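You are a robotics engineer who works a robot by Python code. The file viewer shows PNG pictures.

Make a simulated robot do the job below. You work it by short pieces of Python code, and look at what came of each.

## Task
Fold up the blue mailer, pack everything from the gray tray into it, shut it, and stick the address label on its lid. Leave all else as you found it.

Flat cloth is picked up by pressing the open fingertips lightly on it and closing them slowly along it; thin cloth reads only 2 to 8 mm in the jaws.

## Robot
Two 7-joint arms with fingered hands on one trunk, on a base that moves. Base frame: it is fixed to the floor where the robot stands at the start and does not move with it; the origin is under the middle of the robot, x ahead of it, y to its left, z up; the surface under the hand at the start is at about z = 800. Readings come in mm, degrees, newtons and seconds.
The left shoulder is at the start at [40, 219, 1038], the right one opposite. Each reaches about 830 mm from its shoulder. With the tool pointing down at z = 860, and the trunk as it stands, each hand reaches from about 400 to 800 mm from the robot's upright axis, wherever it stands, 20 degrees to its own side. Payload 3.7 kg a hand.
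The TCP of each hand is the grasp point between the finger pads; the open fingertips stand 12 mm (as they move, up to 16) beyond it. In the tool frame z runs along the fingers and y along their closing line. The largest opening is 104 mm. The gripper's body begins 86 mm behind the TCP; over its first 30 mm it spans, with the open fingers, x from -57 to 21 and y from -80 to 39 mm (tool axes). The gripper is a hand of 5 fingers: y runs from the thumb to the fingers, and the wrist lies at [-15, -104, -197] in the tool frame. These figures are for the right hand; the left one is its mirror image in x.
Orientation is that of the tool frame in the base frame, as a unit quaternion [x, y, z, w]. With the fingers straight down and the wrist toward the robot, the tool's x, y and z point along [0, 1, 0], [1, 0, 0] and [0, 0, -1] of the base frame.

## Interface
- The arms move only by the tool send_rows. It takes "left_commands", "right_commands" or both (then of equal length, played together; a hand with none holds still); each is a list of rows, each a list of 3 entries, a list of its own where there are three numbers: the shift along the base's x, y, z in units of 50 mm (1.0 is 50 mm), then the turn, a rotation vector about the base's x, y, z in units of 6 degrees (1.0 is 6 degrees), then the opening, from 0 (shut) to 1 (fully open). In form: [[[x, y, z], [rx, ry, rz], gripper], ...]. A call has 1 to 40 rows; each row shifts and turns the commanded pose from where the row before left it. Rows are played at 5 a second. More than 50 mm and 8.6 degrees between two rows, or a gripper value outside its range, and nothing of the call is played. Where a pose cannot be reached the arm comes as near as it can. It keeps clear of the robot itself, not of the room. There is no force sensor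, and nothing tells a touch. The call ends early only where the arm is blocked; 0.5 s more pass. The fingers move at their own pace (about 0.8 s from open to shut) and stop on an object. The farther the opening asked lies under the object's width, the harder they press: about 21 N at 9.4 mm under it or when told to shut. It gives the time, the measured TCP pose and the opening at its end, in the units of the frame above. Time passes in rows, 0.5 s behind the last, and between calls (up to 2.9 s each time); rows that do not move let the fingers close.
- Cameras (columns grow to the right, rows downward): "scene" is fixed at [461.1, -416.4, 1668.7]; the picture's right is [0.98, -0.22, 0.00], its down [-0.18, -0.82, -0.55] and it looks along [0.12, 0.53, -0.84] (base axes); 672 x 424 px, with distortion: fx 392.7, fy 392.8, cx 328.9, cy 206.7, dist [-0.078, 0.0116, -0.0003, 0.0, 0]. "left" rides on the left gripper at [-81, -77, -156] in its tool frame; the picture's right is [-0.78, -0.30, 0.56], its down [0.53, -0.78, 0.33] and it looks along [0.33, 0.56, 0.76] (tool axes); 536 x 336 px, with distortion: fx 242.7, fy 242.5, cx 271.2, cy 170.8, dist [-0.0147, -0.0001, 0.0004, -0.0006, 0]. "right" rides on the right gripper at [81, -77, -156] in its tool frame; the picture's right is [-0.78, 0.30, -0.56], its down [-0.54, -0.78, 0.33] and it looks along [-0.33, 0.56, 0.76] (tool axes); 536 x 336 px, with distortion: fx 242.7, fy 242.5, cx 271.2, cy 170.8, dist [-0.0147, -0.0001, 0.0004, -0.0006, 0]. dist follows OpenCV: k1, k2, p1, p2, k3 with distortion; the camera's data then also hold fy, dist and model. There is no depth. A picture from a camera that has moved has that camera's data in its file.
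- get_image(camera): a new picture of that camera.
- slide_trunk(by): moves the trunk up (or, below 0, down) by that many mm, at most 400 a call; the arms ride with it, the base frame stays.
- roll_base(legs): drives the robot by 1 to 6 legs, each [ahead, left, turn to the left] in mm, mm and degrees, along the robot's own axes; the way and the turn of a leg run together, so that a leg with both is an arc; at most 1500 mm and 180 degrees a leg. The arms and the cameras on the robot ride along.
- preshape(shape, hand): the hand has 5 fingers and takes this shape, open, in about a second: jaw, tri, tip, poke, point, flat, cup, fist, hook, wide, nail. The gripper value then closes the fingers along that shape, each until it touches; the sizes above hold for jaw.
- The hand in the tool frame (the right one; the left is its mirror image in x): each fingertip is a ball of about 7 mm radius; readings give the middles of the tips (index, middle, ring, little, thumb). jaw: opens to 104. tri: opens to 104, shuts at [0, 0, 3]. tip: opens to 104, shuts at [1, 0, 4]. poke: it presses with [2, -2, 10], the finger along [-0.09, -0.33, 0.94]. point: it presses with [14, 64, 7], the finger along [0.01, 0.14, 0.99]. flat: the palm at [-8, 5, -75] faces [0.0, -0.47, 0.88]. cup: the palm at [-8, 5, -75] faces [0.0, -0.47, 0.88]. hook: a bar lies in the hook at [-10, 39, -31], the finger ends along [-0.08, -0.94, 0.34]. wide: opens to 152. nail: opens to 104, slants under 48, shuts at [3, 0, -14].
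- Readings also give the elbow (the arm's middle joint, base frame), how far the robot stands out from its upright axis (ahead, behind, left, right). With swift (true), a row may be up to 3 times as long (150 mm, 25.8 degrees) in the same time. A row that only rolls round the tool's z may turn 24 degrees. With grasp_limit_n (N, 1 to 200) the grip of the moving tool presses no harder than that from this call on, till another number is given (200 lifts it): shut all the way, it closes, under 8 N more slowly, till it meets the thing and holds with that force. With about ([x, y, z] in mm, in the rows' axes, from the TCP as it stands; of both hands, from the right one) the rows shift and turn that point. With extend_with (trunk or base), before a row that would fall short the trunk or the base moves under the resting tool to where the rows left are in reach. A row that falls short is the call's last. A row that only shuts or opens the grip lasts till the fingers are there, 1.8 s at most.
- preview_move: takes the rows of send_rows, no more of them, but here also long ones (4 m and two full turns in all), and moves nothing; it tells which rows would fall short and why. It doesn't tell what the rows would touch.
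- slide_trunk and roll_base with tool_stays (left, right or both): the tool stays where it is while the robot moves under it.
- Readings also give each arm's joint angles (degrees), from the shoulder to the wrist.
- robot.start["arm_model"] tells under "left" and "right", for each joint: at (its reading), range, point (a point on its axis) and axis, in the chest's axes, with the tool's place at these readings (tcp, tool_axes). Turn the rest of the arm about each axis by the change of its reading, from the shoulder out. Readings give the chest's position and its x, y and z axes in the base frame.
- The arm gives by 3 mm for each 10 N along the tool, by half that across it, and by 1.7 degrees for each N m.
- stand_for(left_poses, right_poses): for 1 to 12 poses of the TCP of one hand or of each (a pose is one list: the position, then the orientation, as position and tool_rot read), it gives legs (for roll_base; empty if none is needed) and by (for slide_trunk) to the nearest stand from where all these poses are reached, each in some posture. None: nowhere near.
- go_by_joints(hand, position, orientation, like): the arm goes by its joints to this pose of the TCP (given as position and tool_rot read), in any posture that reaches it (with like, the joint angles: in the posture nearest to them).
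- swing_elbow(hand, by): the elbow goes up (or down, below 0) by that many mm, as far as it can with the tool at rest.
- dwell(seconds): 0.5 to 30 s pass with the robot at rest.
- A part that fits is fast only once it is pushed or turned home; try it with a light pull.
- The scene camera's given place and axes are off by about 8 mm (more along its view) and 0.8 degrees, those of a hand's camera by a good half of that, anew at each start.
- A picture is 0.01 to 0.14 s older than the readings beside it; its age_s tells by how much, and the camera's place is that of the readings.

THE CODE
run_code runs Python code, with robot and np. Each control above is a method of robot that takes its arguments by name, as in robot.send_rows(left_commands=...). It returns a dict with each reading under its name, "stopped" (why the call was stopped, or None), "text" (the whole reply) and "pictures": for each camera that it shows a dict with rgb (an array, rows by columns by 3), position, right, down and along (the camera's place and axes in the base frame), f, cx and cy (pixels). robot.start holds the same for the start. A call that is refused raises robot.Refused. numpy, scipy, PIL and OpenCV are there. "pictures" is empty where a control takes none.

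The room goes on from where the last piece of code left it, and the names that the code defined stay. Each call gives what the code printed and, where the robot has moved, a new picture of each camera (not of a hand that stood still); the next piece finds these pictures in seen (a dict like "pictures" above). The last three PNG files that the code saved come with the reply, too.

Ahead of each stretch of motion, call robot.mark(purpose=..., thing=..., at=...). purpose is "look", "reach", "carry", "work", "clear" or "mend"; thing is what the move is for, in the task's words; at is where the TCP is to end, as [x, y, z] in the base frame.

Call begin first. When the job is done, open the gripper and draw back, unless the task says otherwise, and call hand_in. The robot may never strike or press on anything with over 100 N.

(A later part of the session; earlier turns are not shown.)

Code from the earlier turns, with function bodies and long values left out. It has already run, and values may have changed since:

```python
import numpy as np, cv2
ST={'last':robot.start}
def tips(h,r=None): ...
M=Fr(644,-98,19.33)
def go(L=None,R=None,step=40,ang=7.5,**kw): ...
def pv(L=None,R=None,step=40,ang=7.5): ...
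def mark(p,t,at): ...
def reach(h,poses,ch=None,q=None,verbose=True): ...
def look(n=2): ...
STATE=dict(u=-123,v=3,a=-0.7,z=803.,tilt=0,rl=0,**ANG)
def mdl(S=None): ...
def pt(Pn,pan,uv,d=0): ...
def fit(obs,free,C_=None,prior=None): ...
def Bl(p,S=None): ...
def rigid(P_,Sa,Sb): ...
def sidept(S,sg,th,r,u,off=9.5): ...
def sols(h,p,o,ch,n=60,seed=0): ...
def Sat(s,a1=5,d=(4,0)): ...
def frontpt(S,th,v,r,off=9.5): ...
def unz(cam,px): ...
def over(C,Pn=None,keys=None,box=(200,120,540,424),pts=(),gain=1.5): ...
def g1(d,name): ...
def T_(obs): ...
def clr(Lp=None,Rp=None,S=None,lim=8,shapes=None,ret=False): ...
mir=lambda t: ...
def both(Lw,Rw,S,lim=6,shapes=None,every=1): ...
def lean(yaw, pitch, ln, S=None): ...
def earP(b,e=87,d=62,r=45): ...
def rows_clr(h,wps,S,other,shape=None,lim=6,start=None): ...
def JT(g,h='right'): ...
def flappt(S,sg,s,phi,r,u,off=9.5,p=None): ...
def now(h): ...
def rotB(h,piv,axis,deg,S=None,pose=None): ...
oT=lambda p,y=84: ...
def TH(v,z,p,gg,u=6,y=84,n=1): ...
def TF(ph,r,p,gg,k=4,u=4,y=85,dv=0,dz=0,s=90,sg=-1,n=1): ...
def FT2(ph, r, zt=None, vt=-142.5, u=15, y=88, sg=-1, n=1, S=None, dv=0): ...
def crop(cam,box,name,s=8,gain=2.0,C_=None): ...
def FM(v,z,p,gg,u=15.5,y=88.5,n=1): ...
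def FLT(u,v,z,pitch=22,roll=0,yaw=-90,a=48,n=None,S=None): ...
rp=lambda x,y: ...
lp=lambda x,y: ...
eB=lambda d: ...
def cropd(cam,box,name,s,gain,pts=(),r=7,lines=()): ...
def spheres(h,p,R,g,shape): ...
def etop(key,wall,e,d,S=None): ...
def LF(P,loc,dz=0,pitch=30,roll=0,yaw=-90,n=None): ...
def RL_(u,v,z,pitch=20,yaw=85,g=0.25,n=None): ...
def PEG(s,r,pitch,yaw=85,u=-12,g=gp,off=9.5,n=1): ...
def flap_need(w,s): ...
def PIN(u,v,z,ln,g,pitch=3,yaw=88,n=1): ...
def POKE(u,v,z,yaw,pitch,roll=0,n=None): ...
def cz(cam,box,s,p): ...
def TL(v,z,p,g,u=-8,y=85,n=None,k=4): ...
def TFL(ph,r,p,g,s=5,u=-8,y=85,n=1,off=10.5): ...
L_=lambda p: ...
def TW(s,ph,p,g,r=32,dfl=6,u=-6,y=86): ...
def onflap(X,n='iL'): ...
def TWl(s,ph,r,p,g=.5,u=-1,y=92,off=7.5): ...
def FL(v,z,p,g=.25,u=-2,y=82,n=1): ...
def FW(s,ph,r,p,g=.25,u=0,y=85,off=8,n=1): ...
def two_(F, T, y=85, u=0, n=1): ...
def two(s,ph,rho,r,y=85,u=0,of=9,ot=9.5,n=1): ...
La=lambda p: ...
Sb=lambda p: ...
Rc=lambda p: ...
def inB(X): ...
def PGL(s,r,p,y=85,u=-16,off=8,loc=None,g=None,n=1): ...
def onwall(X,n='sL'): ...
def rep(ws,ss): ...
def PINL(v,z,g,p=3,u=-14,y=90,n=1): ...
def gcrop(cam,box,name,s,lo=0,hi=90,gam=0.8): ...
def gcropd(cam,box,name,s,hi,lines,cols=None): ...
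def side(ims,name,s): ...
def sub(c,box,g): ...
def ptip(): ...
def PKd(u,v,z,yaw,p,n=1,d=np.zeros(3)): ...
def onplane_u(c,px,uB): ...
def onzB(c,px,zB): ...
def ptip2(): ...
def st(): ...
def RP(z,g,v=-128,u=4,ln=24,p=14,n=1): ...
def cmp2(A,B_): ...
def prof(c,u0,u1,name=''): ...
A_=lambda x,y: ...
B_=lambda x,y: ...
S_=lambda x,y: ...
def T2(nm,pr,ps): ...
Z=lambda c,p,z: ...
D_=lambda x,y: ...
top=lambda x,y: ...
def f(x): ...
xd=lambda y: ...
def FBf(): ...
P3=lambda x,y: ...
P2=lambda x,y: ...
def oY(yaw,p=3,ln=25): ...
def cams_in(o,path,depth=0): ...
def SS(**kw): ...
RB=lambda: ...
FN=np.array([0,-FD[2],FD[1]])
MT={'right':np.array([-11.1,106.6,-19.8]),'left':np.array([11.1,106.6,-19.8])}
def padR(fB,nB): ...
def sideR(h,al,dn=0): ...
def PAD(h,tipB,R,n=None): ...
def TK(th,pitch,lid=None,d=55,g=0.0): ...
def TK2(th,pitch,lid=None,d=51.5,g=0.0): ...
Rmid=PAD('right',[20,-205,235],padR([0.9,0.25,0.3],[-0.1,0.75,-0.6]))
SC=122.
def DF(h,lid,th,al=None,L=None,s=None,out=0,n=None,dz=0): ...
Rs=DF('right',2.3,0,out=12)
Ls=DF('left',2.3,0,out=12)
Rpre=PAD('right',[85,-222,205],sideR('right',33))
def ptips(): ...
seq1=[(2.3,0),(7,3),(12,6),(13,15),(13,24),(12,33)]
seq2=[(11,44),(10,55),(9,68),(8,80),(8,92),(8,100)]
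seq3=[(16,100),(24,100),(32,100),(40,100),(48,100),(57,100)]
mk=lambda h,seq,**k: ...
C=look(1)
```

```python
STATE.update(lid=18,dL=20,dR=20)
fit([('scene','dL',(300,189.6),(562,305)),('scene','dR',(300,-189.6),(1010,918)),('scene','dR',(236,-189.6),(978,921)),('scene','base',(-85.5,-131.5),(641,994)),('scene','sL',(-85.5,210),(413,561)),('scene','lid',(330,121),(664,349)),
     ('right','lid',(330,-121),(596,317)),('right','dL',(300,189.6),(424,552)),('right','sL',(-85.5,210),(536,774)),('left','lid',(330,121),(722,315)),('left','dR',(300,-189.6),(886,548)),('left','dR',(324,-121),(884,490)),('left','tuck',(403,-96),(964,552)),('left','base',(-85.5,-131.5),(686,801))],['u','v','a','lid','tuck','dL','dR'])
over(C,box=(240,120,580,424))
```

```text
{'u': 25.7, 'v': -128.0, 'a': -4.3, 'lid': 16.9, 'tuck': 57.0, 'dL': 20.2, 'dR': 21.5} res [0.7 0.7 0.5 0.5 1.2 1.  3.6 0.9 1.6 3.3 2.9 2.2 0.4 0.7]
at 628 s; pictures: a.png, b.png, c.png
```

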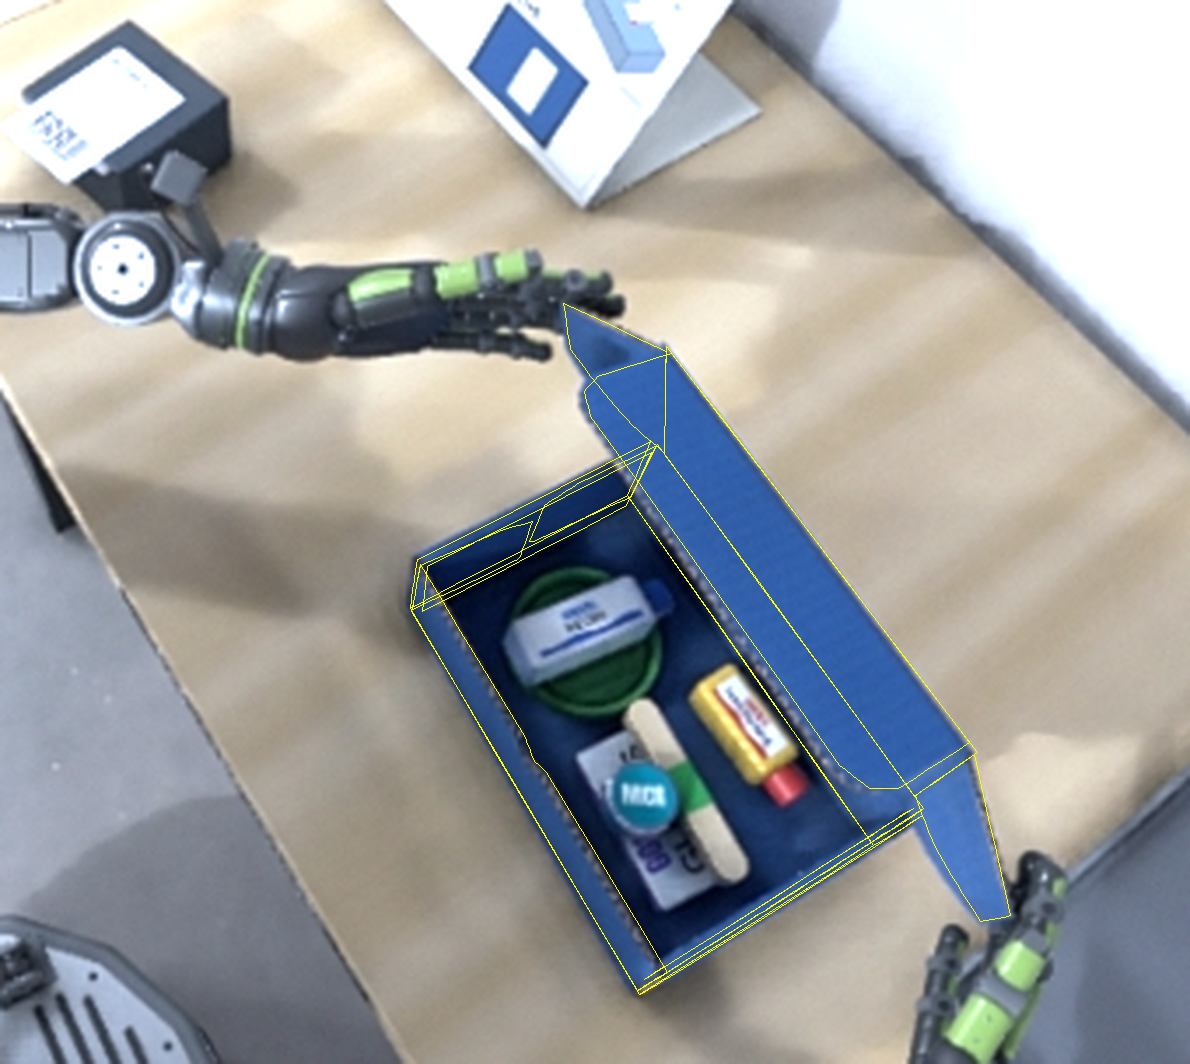

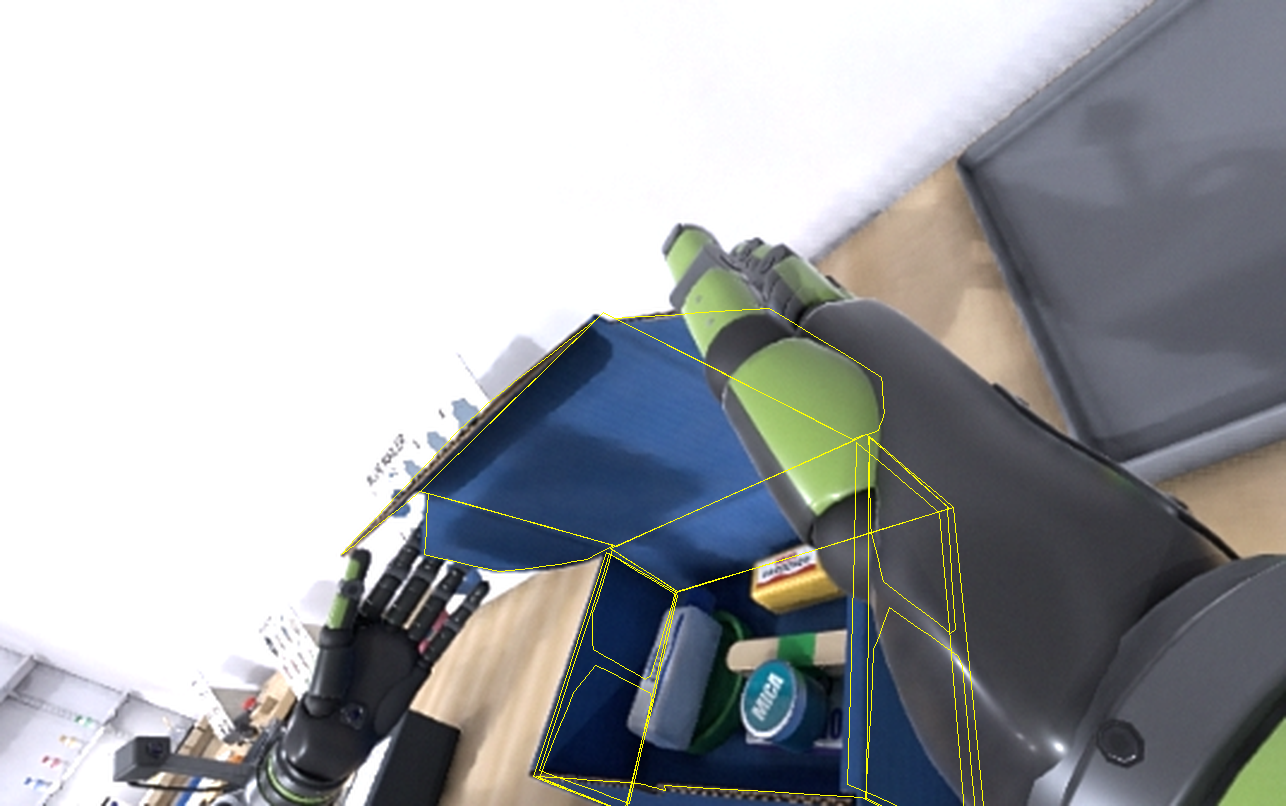

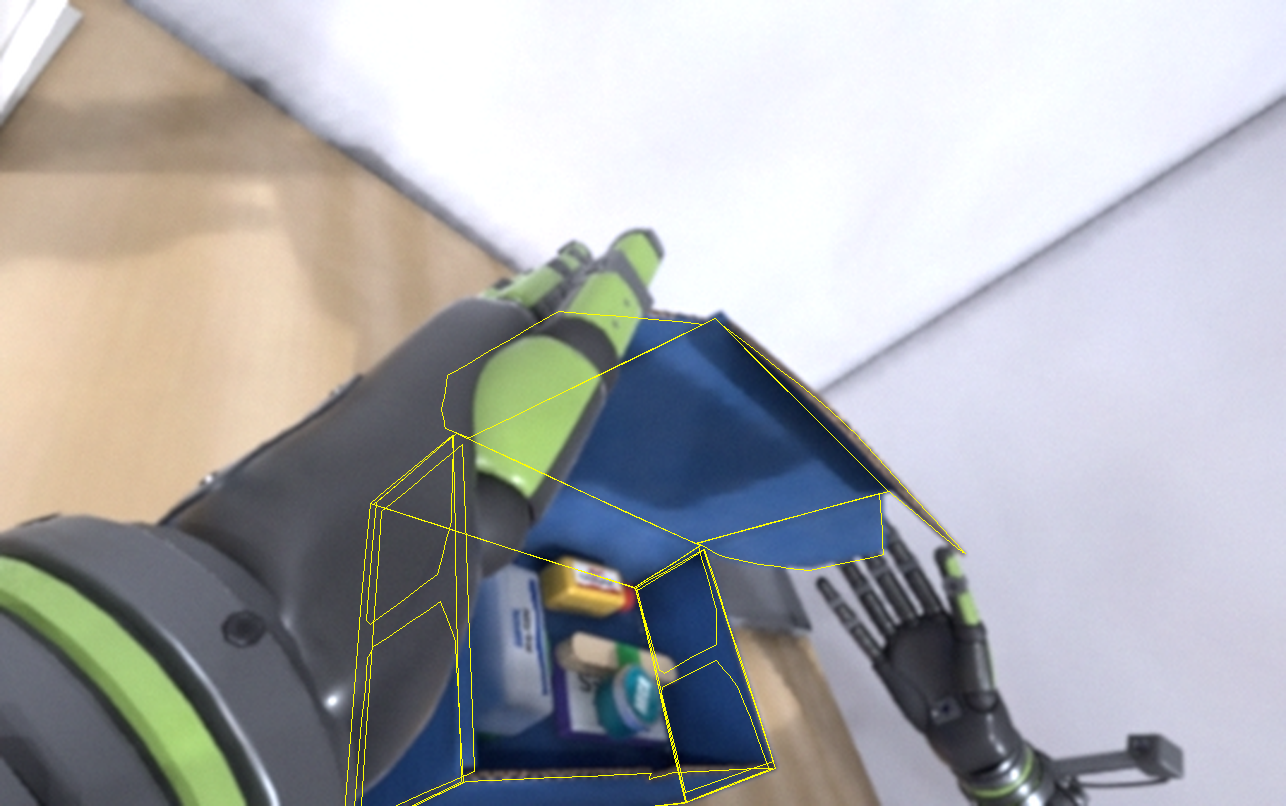

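```python
seq2a=[(11,42),(10,50),(9,58),(8,67),(7,76)]
r=go(L=mk('left',seq2a),R=mk('right',seq2a))
ptips()
C=look(1); over(C,mdl(SS(lid=9,dL=70,dR=70)),box=(240,120,580,424))
```

```text
t 629.9 stopped None base [154.4, -376.4, 17.1] chest [154.6, -373.4, 1039.0]
  left M [ -26.7  -11.6 1006.9] w 96.1 flat q [66, 64, -69, 112, 120, -4, 49]
  right M [ -44.2 -235.4 1005.2] w 95.7 flat q [65, 67, -70, 117, 19, -4, 151]
  err left [ 3.2  2.  -1.2] [0.5 0.  0.4] tips [[68.3, 16.3, 1018.5], [79.0, 10.5, 996.2], [28.9, 37.7, 1047.4]]
  err right [ 2.1 -2.7 -2.9] [-0.2  0.2 -0.8] tips [[46.0, -278.0, 1017.3], [55.4, -272.1, 993.9], [2.5, -291.7, 1045.8]]
left B [[31.7, 147.1, 216.0], [42.8, 142.1, 193.7], [32.3, 144.2, 171.5], [10.3, 155.7, 149.6]] n-defl [-81.4 -83.5 -79.2 -76. ]
right B [[31.5, -148.1, 214.8], [40.4, -141.4, 191.4], [31.2, -146.2, 168.6], [6.7, -153.5, 148.3]] n-defl [-81.9 -81.4 -80.2 -72.3]
at 630 s; pictures: scene, right, left, a.png, b.png, c.png
```

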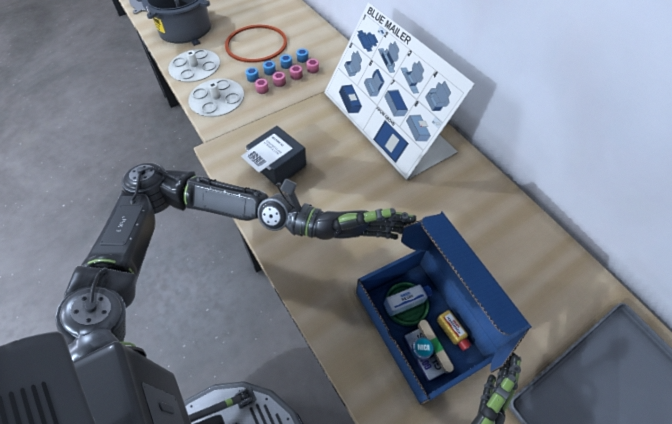

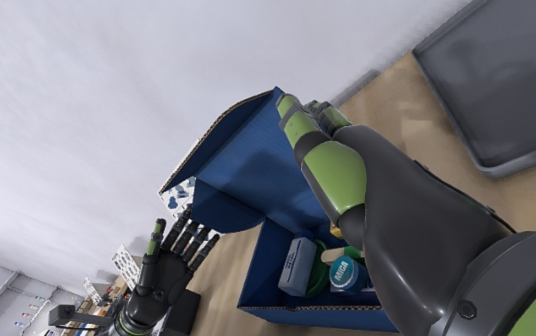

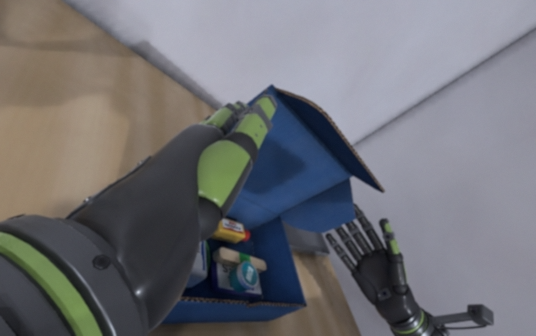

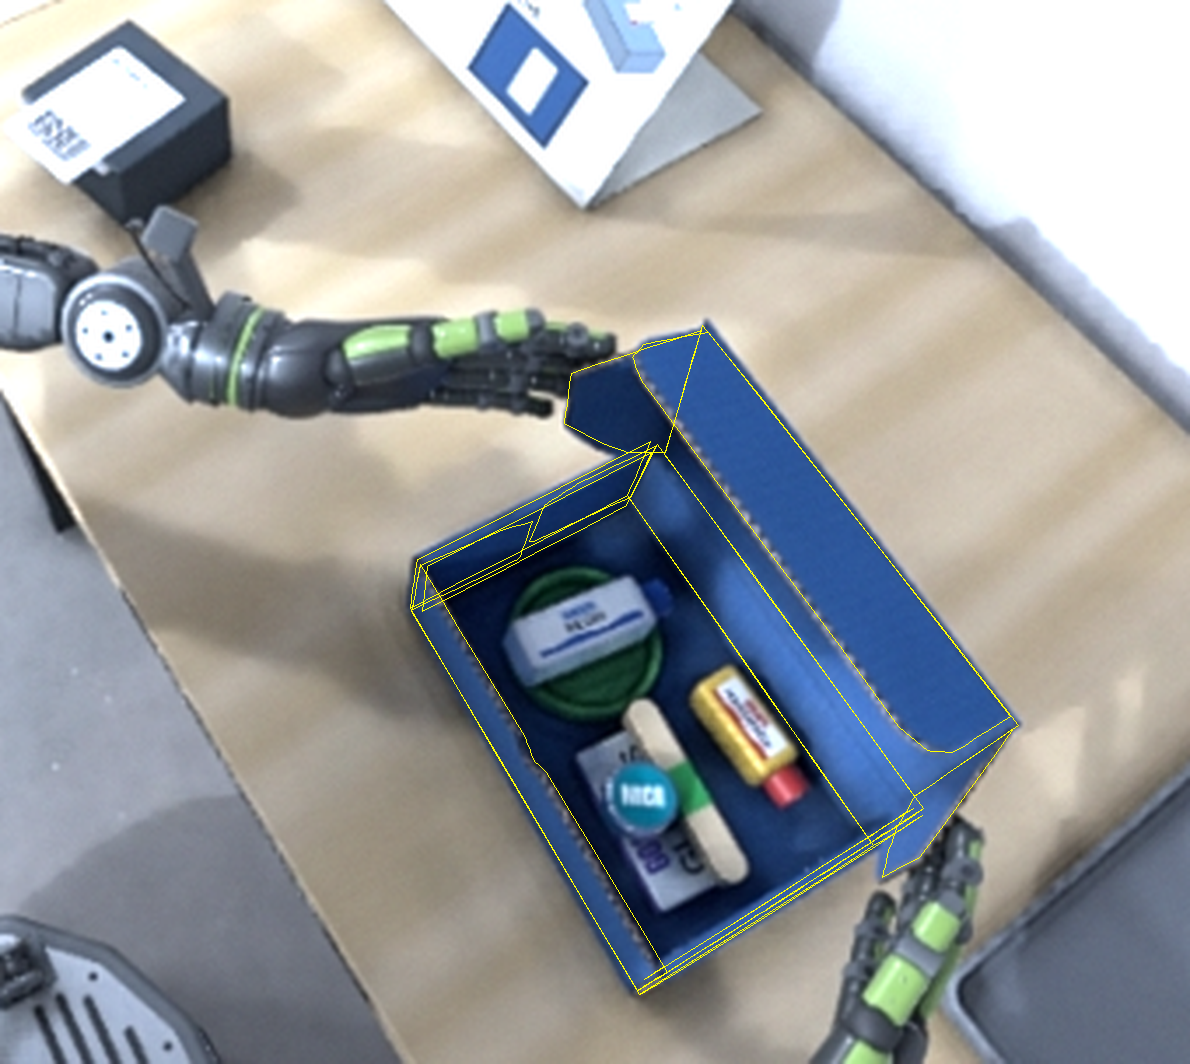

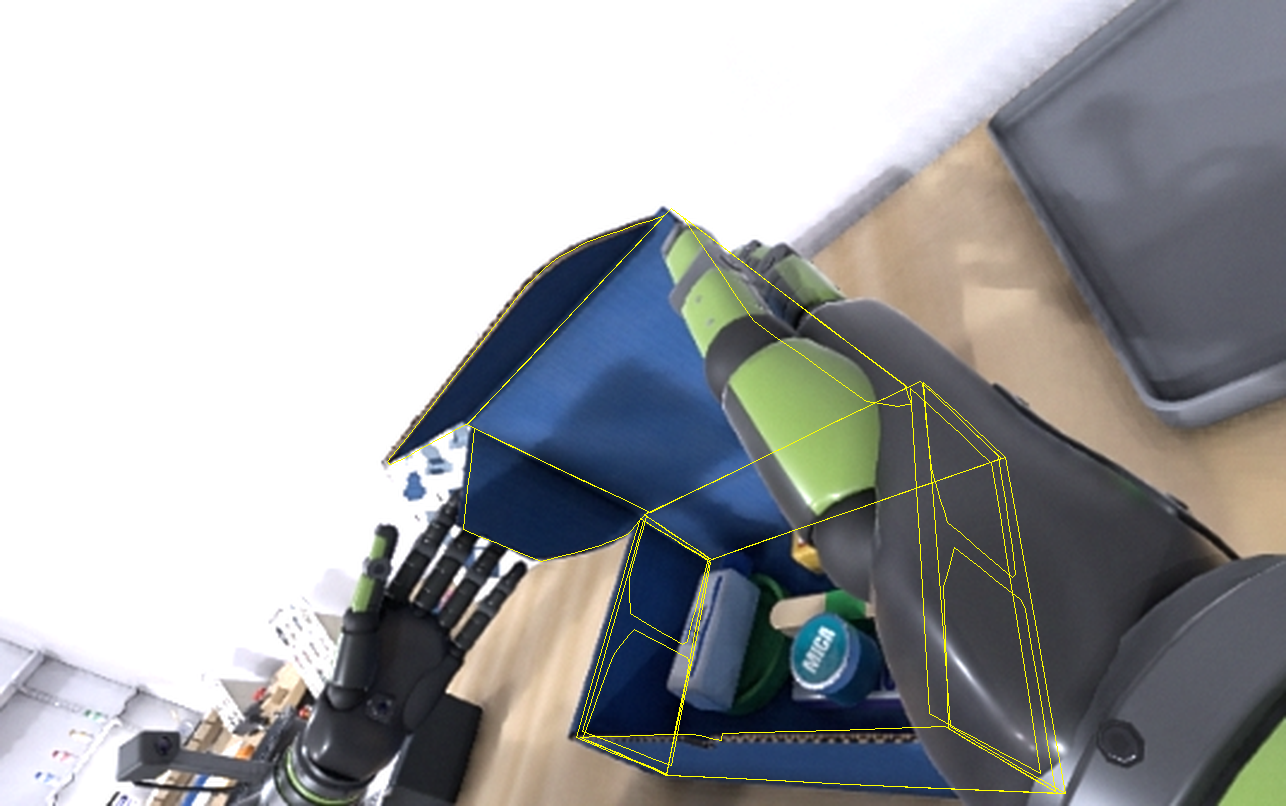

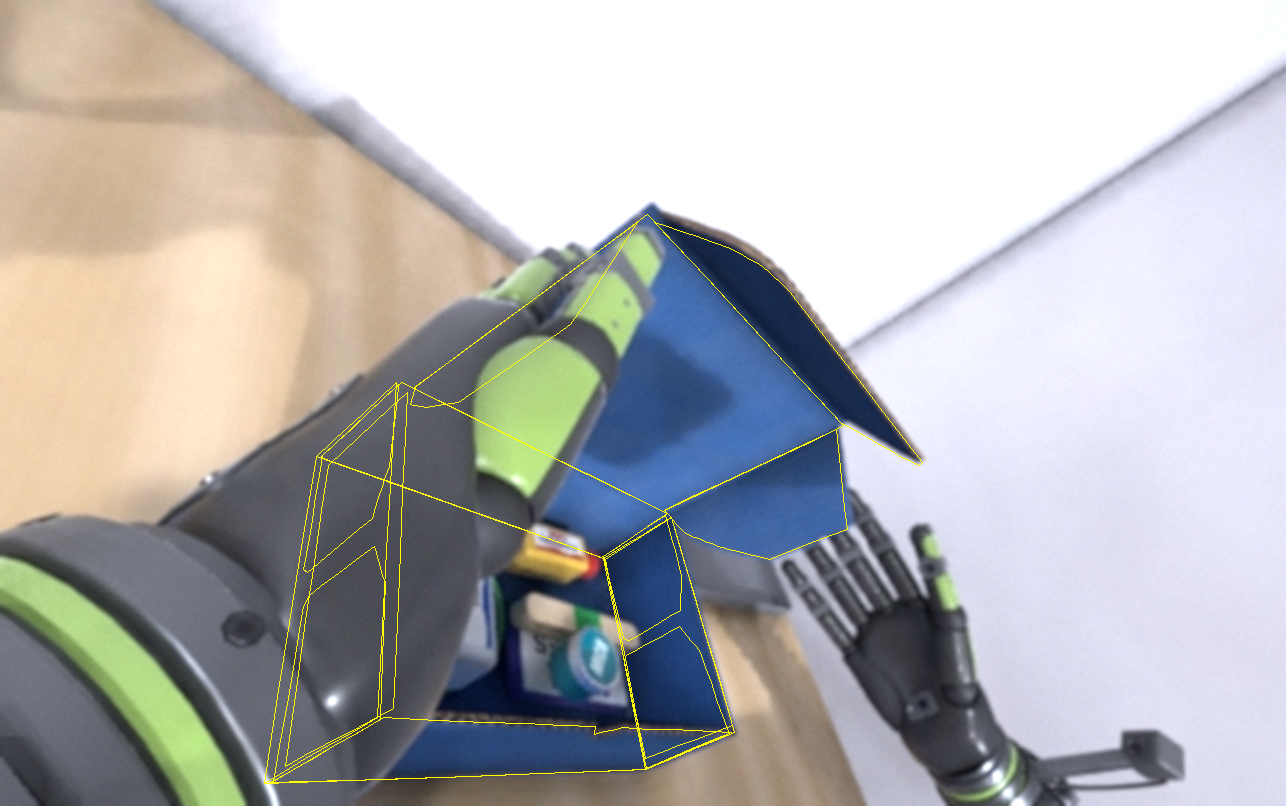

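```python
def DF2(h,lid,th,al,dn,d=42.6,s=None,out=0,n=1):
    s=SC if s is None else s
    sg=1 if h=='left' else -1; nm='dL' if sg>0 else 'dR'
    Pn=mdl(SS(lid=lid,dL=th,dR=th)); R=sideR(h,al,dn)
    T=pt(Pn,nm,(163+s,sg*(121+d)),-8.8)+RB()@np.array([0,sg*out,0])
    return (T-R@MT[h],R,1.0,n)
mk2=lambda h,seq:[DF2(h,*q) for q in seq]
seq2b=[(7,85,36,2),(7,93,37,4),(8,100,38,6)]
seq3=[(16,101,40,9),(24,101,41,12),(32,101,42,15),(40,101,43,18),(48,101,44,20),(56,101,45,22)]
for q in (seq2b[-1],seq3[2],seq3[-1]):
    clr(DF2('left',*q),DF2('right',*q),SS(lid=q[0],dL=q[1],dR=q[1]),14,{'left':'flat','right':'flat'})
pv(L=mk2('left',seq2b+seq3),R=mk2('right',seq2b+seq3))
r=go(L=mk2('left',seq2b),R=mk2('right',seq2b))
ptips()
C=look(1); over(C,mdl(SS(lid=9,dL=95,dR=95)),box=(240,120,580,424))
```

```text
LR 230 middle/middle | l:dL index3,middle-1,ring6 | r:dR index3,middle-1,ring6
LR 229 middle/middle | l:dL index-2,middle-1,ring10 | r:dR index-2,middle-1,ring10
LR 227 index/index | l:dL index-6,middle-1,ring12 | l:sL ring13,little10 | l:iL ring14 | r:dR index-6,middle-1,ring12 | r:sR ring13,little11 | r:iR ring11
9 every row is in reach
left fingertips at the last pose, as now bent (base frame): [[642.0, -103.0, 942.0], [644.0, -103.0, 916.0], [628.0, -98.0, 899.0], [599.0, -84.0, 888.0], [611.0, -96.0, 984.0]]
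right fingertips at the last pose, as now bent (base frame): [[705.0, -337.0, 942.0], [707.0, -336.0, 916.0], [696.0, -350.0, 899.0], [675.0, -372.0, 889.0], [681.0, -359.0, 984.0]]
t 631.0 stopped None base [154.4, -376.4, 17.1] chest [154.5, -373.2, 1039.0]
  left M [ -34.6  -24.  1013.9] w 96.1 flat q [80, 64, -82, 112, 117, -8, 60]
  right M [ -50.9 -219.5 1014. ] w 0.0 flat q [92, 67, -96, 117, 29, -4, 151]
  err left [2.8 2.2 0. ] [-0.  -0.2  0.3] tips [[62.3, -1.7, 1019.7], [73.9, -2.6, 996.0], [26.4, 19.8, 1052.7]]
  err right [ 1.  -0.3  0.1] [ 0.1  0.1 -0.8] tips [[43.2, -256.3, 1019.8], [51.6, -256.1, 996.2], [2.1, -271.3, 1052.8]]
left B [[27.1, 128.7, 217.2], [38.6, 128.7, 193.5], [23.9, 129.0, 173.6], [1.1, 142.0, 153.3]] n-defl [-81.4 -88.4 -79.6 -76. ]
right B [[27.1, -126.7, 217.3], [35.4, -125.8, 193.7], [22.9, -128.1, 173.5], [-4.0, -137.5, 153.4]] n-defl [-82.1 -86.4 -80.8 -72.1]
at 631 s; pictures: scene, right, left, a.png, b.png, c.png
```

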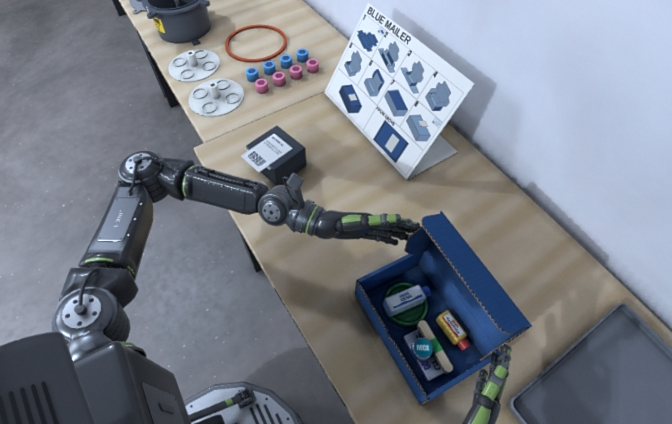

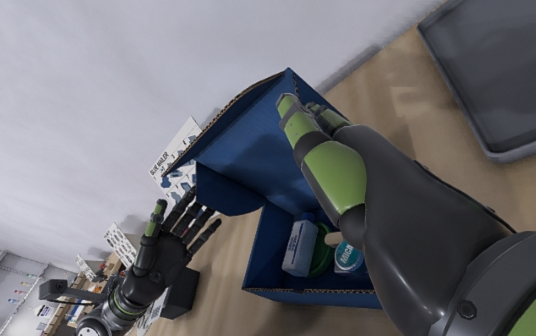

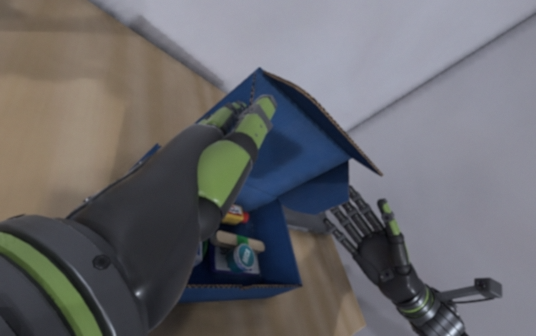

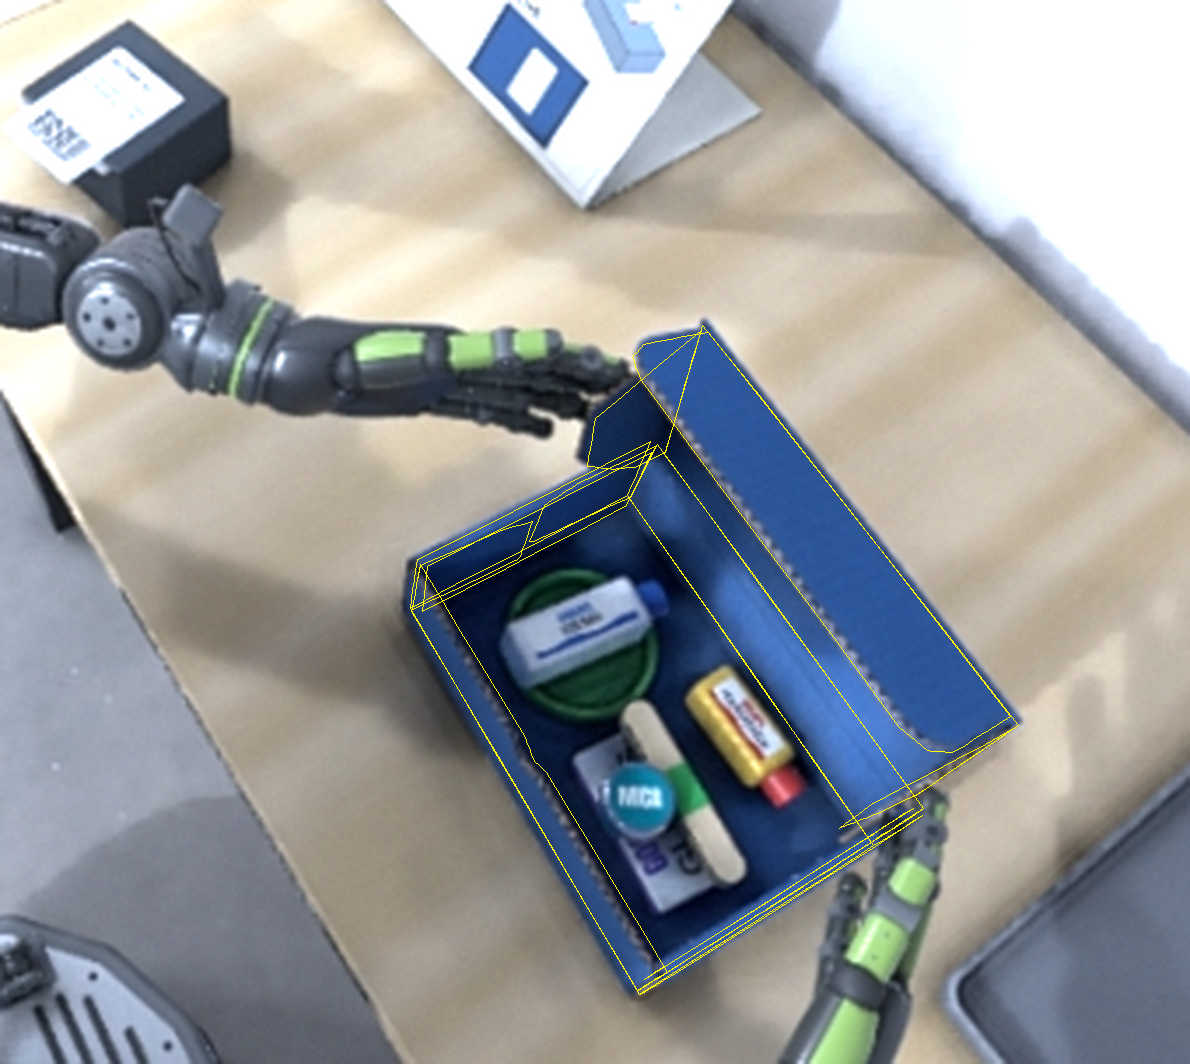

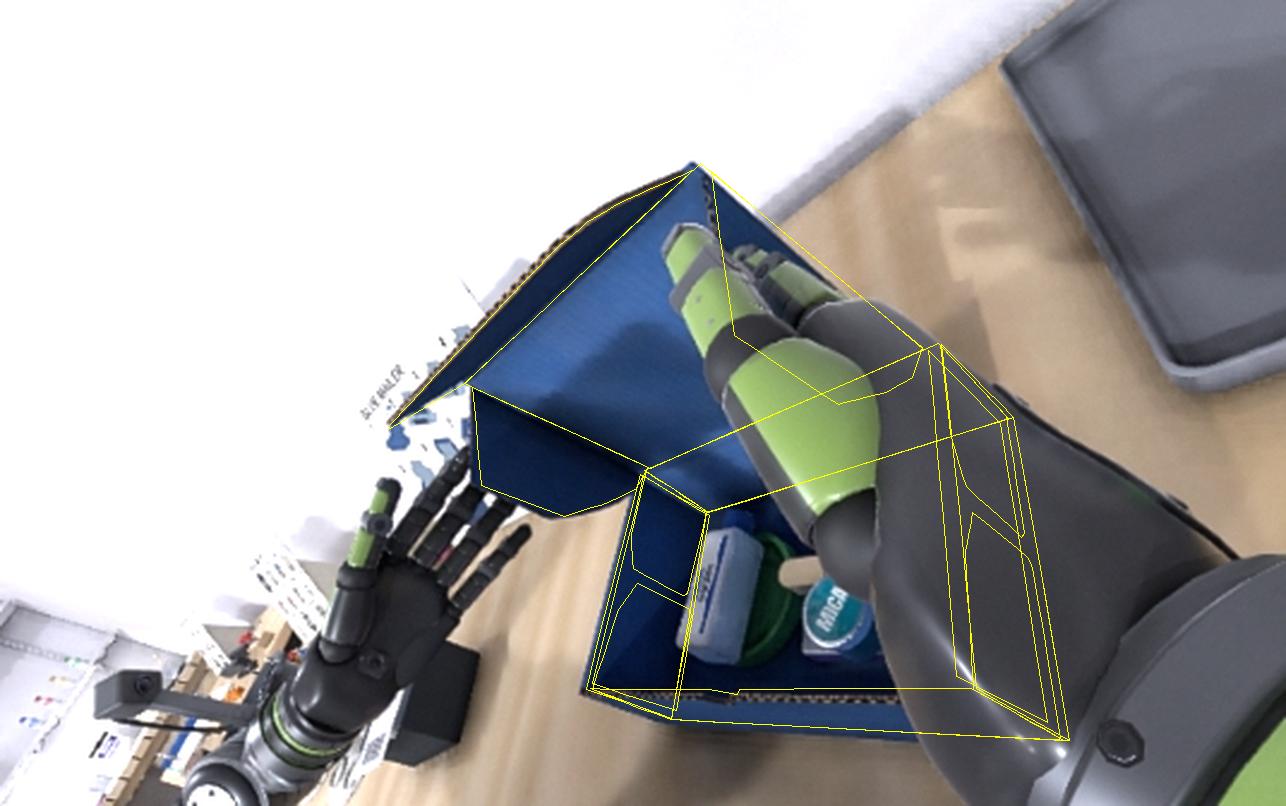

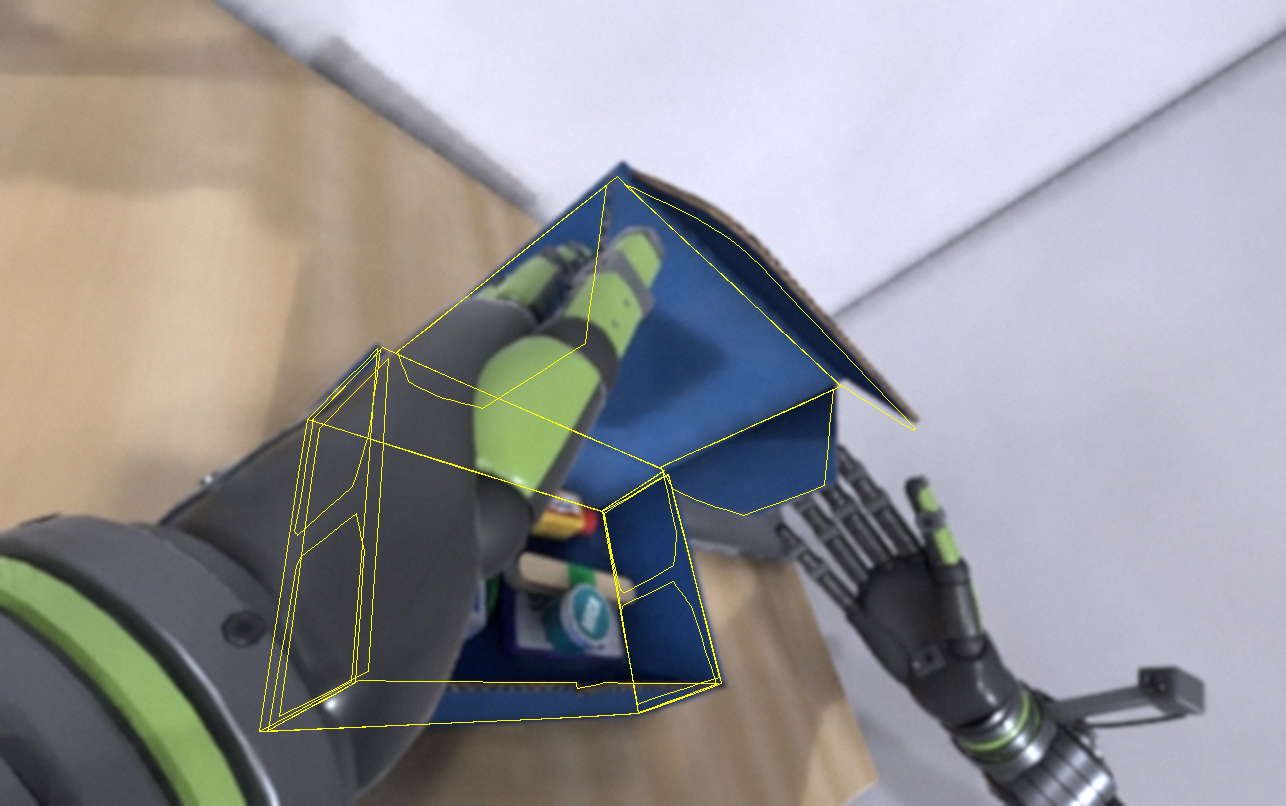

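```python
STATE.update(lid=8.5,dL=91,dR=93,u=STATE['u']-1.5)
seq3a=[(11,105,39,7),(17,105,40,9),(23,105,41,11),(29,104,42,13),(35,104,42,15)]
mark('work','blue mailer lid',DF2('right',56,101,45,22)[0])
r=go(L=mk2('left',seq3a),R=mk2('right',seq3a))
ptips()
C=look(1); over(C,mdl(SS(lid=35,dL=97,dR=97)),box=(240,120,580,424))
```

```text
t 633.2 stopped None base [154.3, -376.4, 17.1] chest [153.8, -373.2, 1033.6]
  left M [-86.7 -19.7 986.4] w 0.2 flat q [90, 70, -92, 120, 116, -15, 66]
  right M [ -98.8 -217.1  986.4] w 0.0 flat q [124, 66, -132, 124, 35, 1, 154]
  err left [-2.1  1.1  0.1] [ 0.1 -0.4 -0. ] tips [[11.8, -4.9, 983.6], [18.0, -6.4, 959.3], [-18.6, 15.0, 1022.6]]
  err right [0.6 0.5 0.1] [ 0.1  0.1 -0.3] tips [[-3.7, -245.3, 983.6], [-0.4, -240.7, 958.0], [-37.2, -261.0, 1022.2]]
left B [[-21.6, 121.8, 181.1], [-15.3, 120.8, 156.8], [-29.3, 128.7, 137.5], [-53.5, 143.7, 122.4]] n-defl [-81.4 -84.7 -81.1 -76. ]
right B [[-19.1, -119.1, 181.1], [-16.1, -114.2, 155.5], [-26.2, -127.3, 136.3], [-52.7, -139.7, 123.6]] n-defl [-80.2 -78.6 -81.7 -73.3]
at 633 s; pictures: scene, right, left, a.png, b.png, c.png
```

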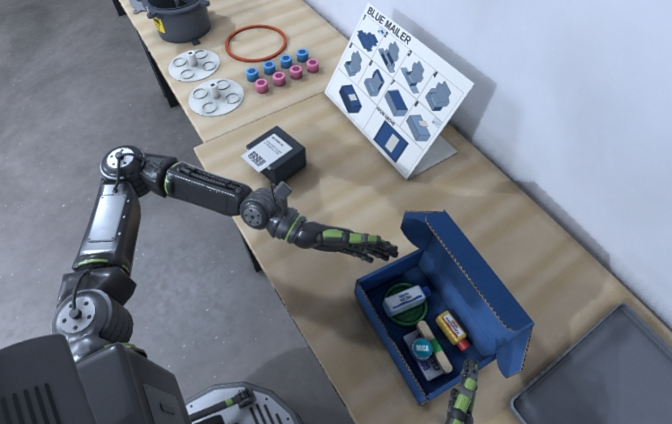

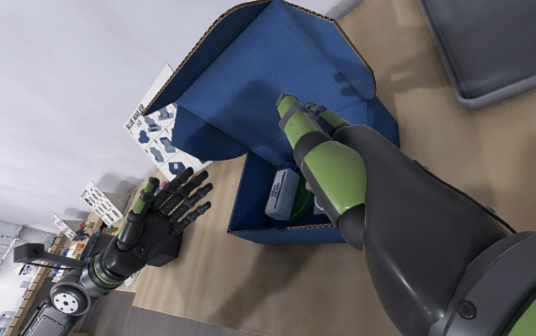

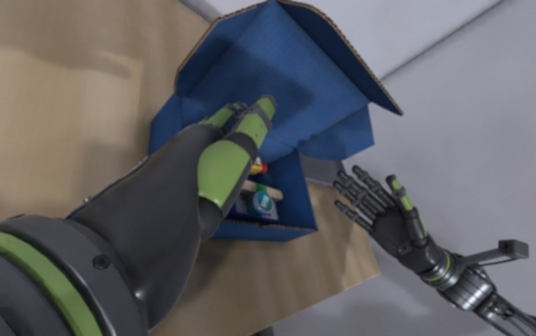

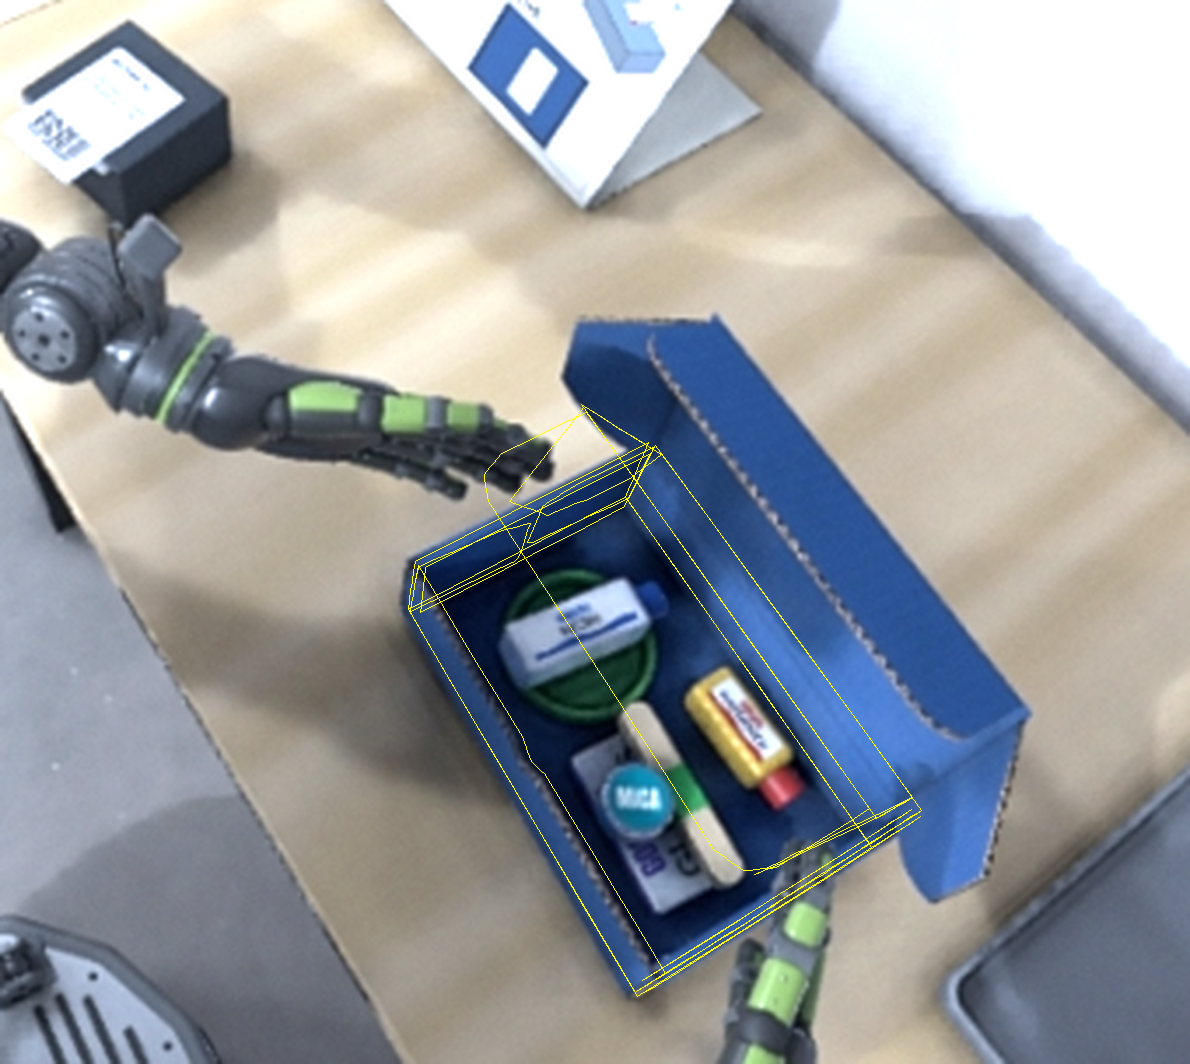

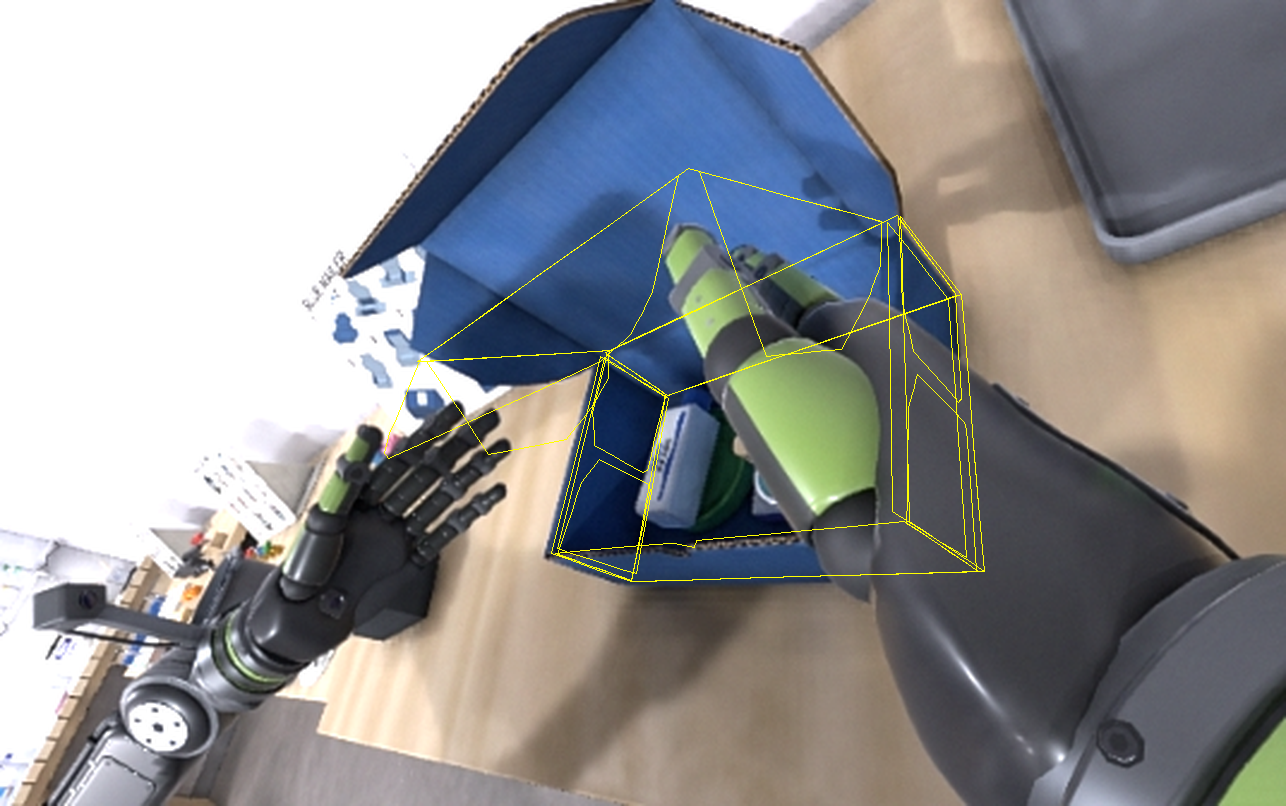

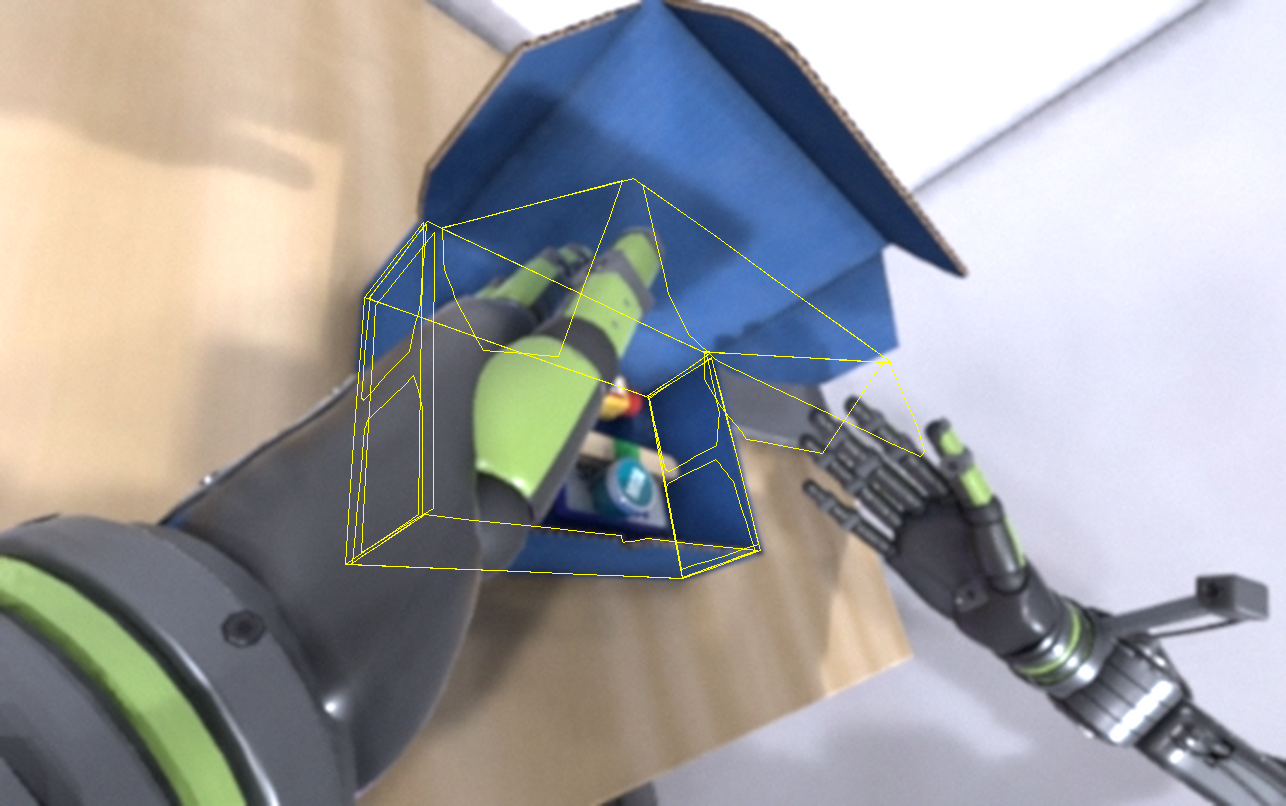

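```python
STATE.update(lid=6,dL=52,dR=52,tuck=57)
fit([('scene','dL',(300,189.6),(579,322)),('scene','dL',(236,189.6),(563,380)),('scene','dR',(300,-189.6),(985,876)),('scene','dR',(236,-189.6),(936,902)),('scene','base',(-85.5,-131.5),(637,996)),('scene','sL',(-85.5,210),(409,561)),('scene','lid',(330,121),(716,317)),('scene','lid',(330,-121),(1028,714)),
     ('right','dR',(300,-189.6),(804,50)),('right','dL',(300,189.6),(411,346)),('right','dL',(324,121),(425,252)),('right','sL',(-85.5,210),(549,555)),('left','dL',(300,189.6),(520,45)),('left','dL',(236,189.6),(427,164)),('left','dR',(300,-189.6),(899,346)),('left','dR',(324,-121),(884,250)),('left','tuck',(403,-96),(965,273)),('left','sR',(-85.5,-210),(759,550))],['u','v','a','lid','tuck','dL','dR'])
a=STATE['a']
print(JT(0.53,'right').round(1))
def CG(h,lid,th,yaw=40,tilt=None,g=0.53,s=138,d=42,dv=0,dn=0,n=1,ds=0):
    # thumb on the flap, fingers behind the lid; tilt: hand's top leans toward the robot
    sg=1 if h=='left' else -1; nm='dL' if sg>0 else 'dR'
    S=SS(lid=lid,dL=th,dR=th); Pn=mdl(S); tilt=lid if tilt is None else tilt
    R=lean(-sg*yaw,0,tilt)
    T=pt(Pn,nm,(163+s,sg*(121+d)),-9.0)+RB()@np.array([dn,sg*dv,ds])
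    return (T-R@JT(g,h)[4],R,g,n)
JS={'left':'jaw','right':'jaw'}
for lid,th,tilt in ((6,55,6),(6,80,6),(8,101,6),(30,101,24),(57,101,45),(57,101,52)):
    q=CG('right',lid,th,tilt=tilt); S=SS(lid=lid,dL=th,dR=th); Pn=mdl(S)
    tp=q[0]+JT(q[2],'right')@q[1].T; loc=(np.linalg.inv(Pn['Tlid'])@np.c_[tp,np.ones(5)].T).T[:,:3]-[163,0,0]
    print(lid,th,tilt,'tips(s,v,in)',loc[[0,1,4]].round(0).tolist()); clr(CG('left',lid,th,tilt=tilt),q,S,12,JS)
```

```text
{'u': 21.7, 'v': -127.1, 'a': -4.3, 'lid': 4.3, 'tuck': 57.5, 'dL': 47.9, 'dR': 49.9} res [0.7 1.2 0.7 1.5 1.3 0.5 0.4 1.5 1.3 1.5 3.1 0.8 5.8 4.  2.6 3.  0.6 1.7]
[[  6.   34.6   3.5]
 [-11.   34.6   4. ]
 [-27.5  35.6   0. ]
 [-42.5  34.9 -15.7]
 [  0.  -35.6   2.5]]
6 55 6 tips(s,v,in) [[139.0, -103.0, -21.0], [139.0, -116.0, -32.0], [138.0, -152.0, 29.0]]
LR 174 indexP/indexP | l:lid index10 | l:dL thumbP6,thumb-2 | r:lid index10 | r:dR thumbP6,thumb-2
6 80 6 tips(s,v,in) [[139.0, -87.0, -10.0], [139.0, -101.0, -21.0], [138.0, -137.0, 40.0]]
LR 143 indexP/indexP | l:lid indexP7,index-0,middle10 | l:tuck indexP7,index5,thenar4,thumbP11 | l:dL thumbP8,thumb-1 | r:lid indexP7,index-0,middle10 | r:tuck indexP7,index5,thenar4,thumbP11 | r:dR thumbP8,thumb-2
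8 101 6 tips(s,v,in) [[137.0, -72.0, -7.0], [137.0, -85.0, -18.0], [138.0, -122.0, 43.0]]
LR 112 indexP/indexP | l:lid indexP5,index-4,middle7 | l:tuck indexP5,index3,thenar-11,thumbP-3 | l:dL thumbP8,thumb-1 | r:lid indexP5,index-4,middle7 | r:tuck indexP5,index3,thenar-11,thumbP-3 | r:dR thumbP8,thumb-1
30 101 24 tips(s,v,in) [[134.0, -72.0, -7.0], [133.0, -85.0, -18.0], [138.0, -122.0, 43.0]]
LR 112 indexP/indexP | l:lid indexP5,index-4,middle7 | l:tuck indexP7,index6,thenar-10,thumbP-4 | l:dL thumbP8,thumb-1 | r:lid indexP5,index-4,middle7 | r:tuck indexP7,index6,thenar-10,thumbP-4 | r:dR thumbP8,thumb-2
57 101 45 tips(s,v,in) [[129.0, -72.0, -6.0], [126.0, -85.0, -17.0], [138.0, -122.0, 43.0]]
LR 112 indexP/indexP | l:lid indexP8,index-4,middle6 | l:tuck indexP9,index11,thenar-9,thumbP-5 | l:dL thumbP7,thumb-1 | r:lid indexP8,index-4,middle6 | r:tuck indexP9,index11,thenar-9,thumbP-5 | r:dR thumbP7,thumb-2
57 101 52 tips(s,v,in) [[135.0, -72.0, -7.0], [134.0, -85.0, -18.0], [138.0, -122.0, 43.0]]
LR 112 indexP/indexP | l:lid indexP5,index-4,middle7 | l:tuck indexP6,index6,thenar-11,thumbP-4 | l:dL thumbP8,thumb-1 | r:lid indexP5,index-4,middle7 | r:tuck indexP6,index6,thenar-11,thumbP-4 | r:dR thumbP8,thumb-2
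at 633 s; pictures: none, as the robot has not moved
```

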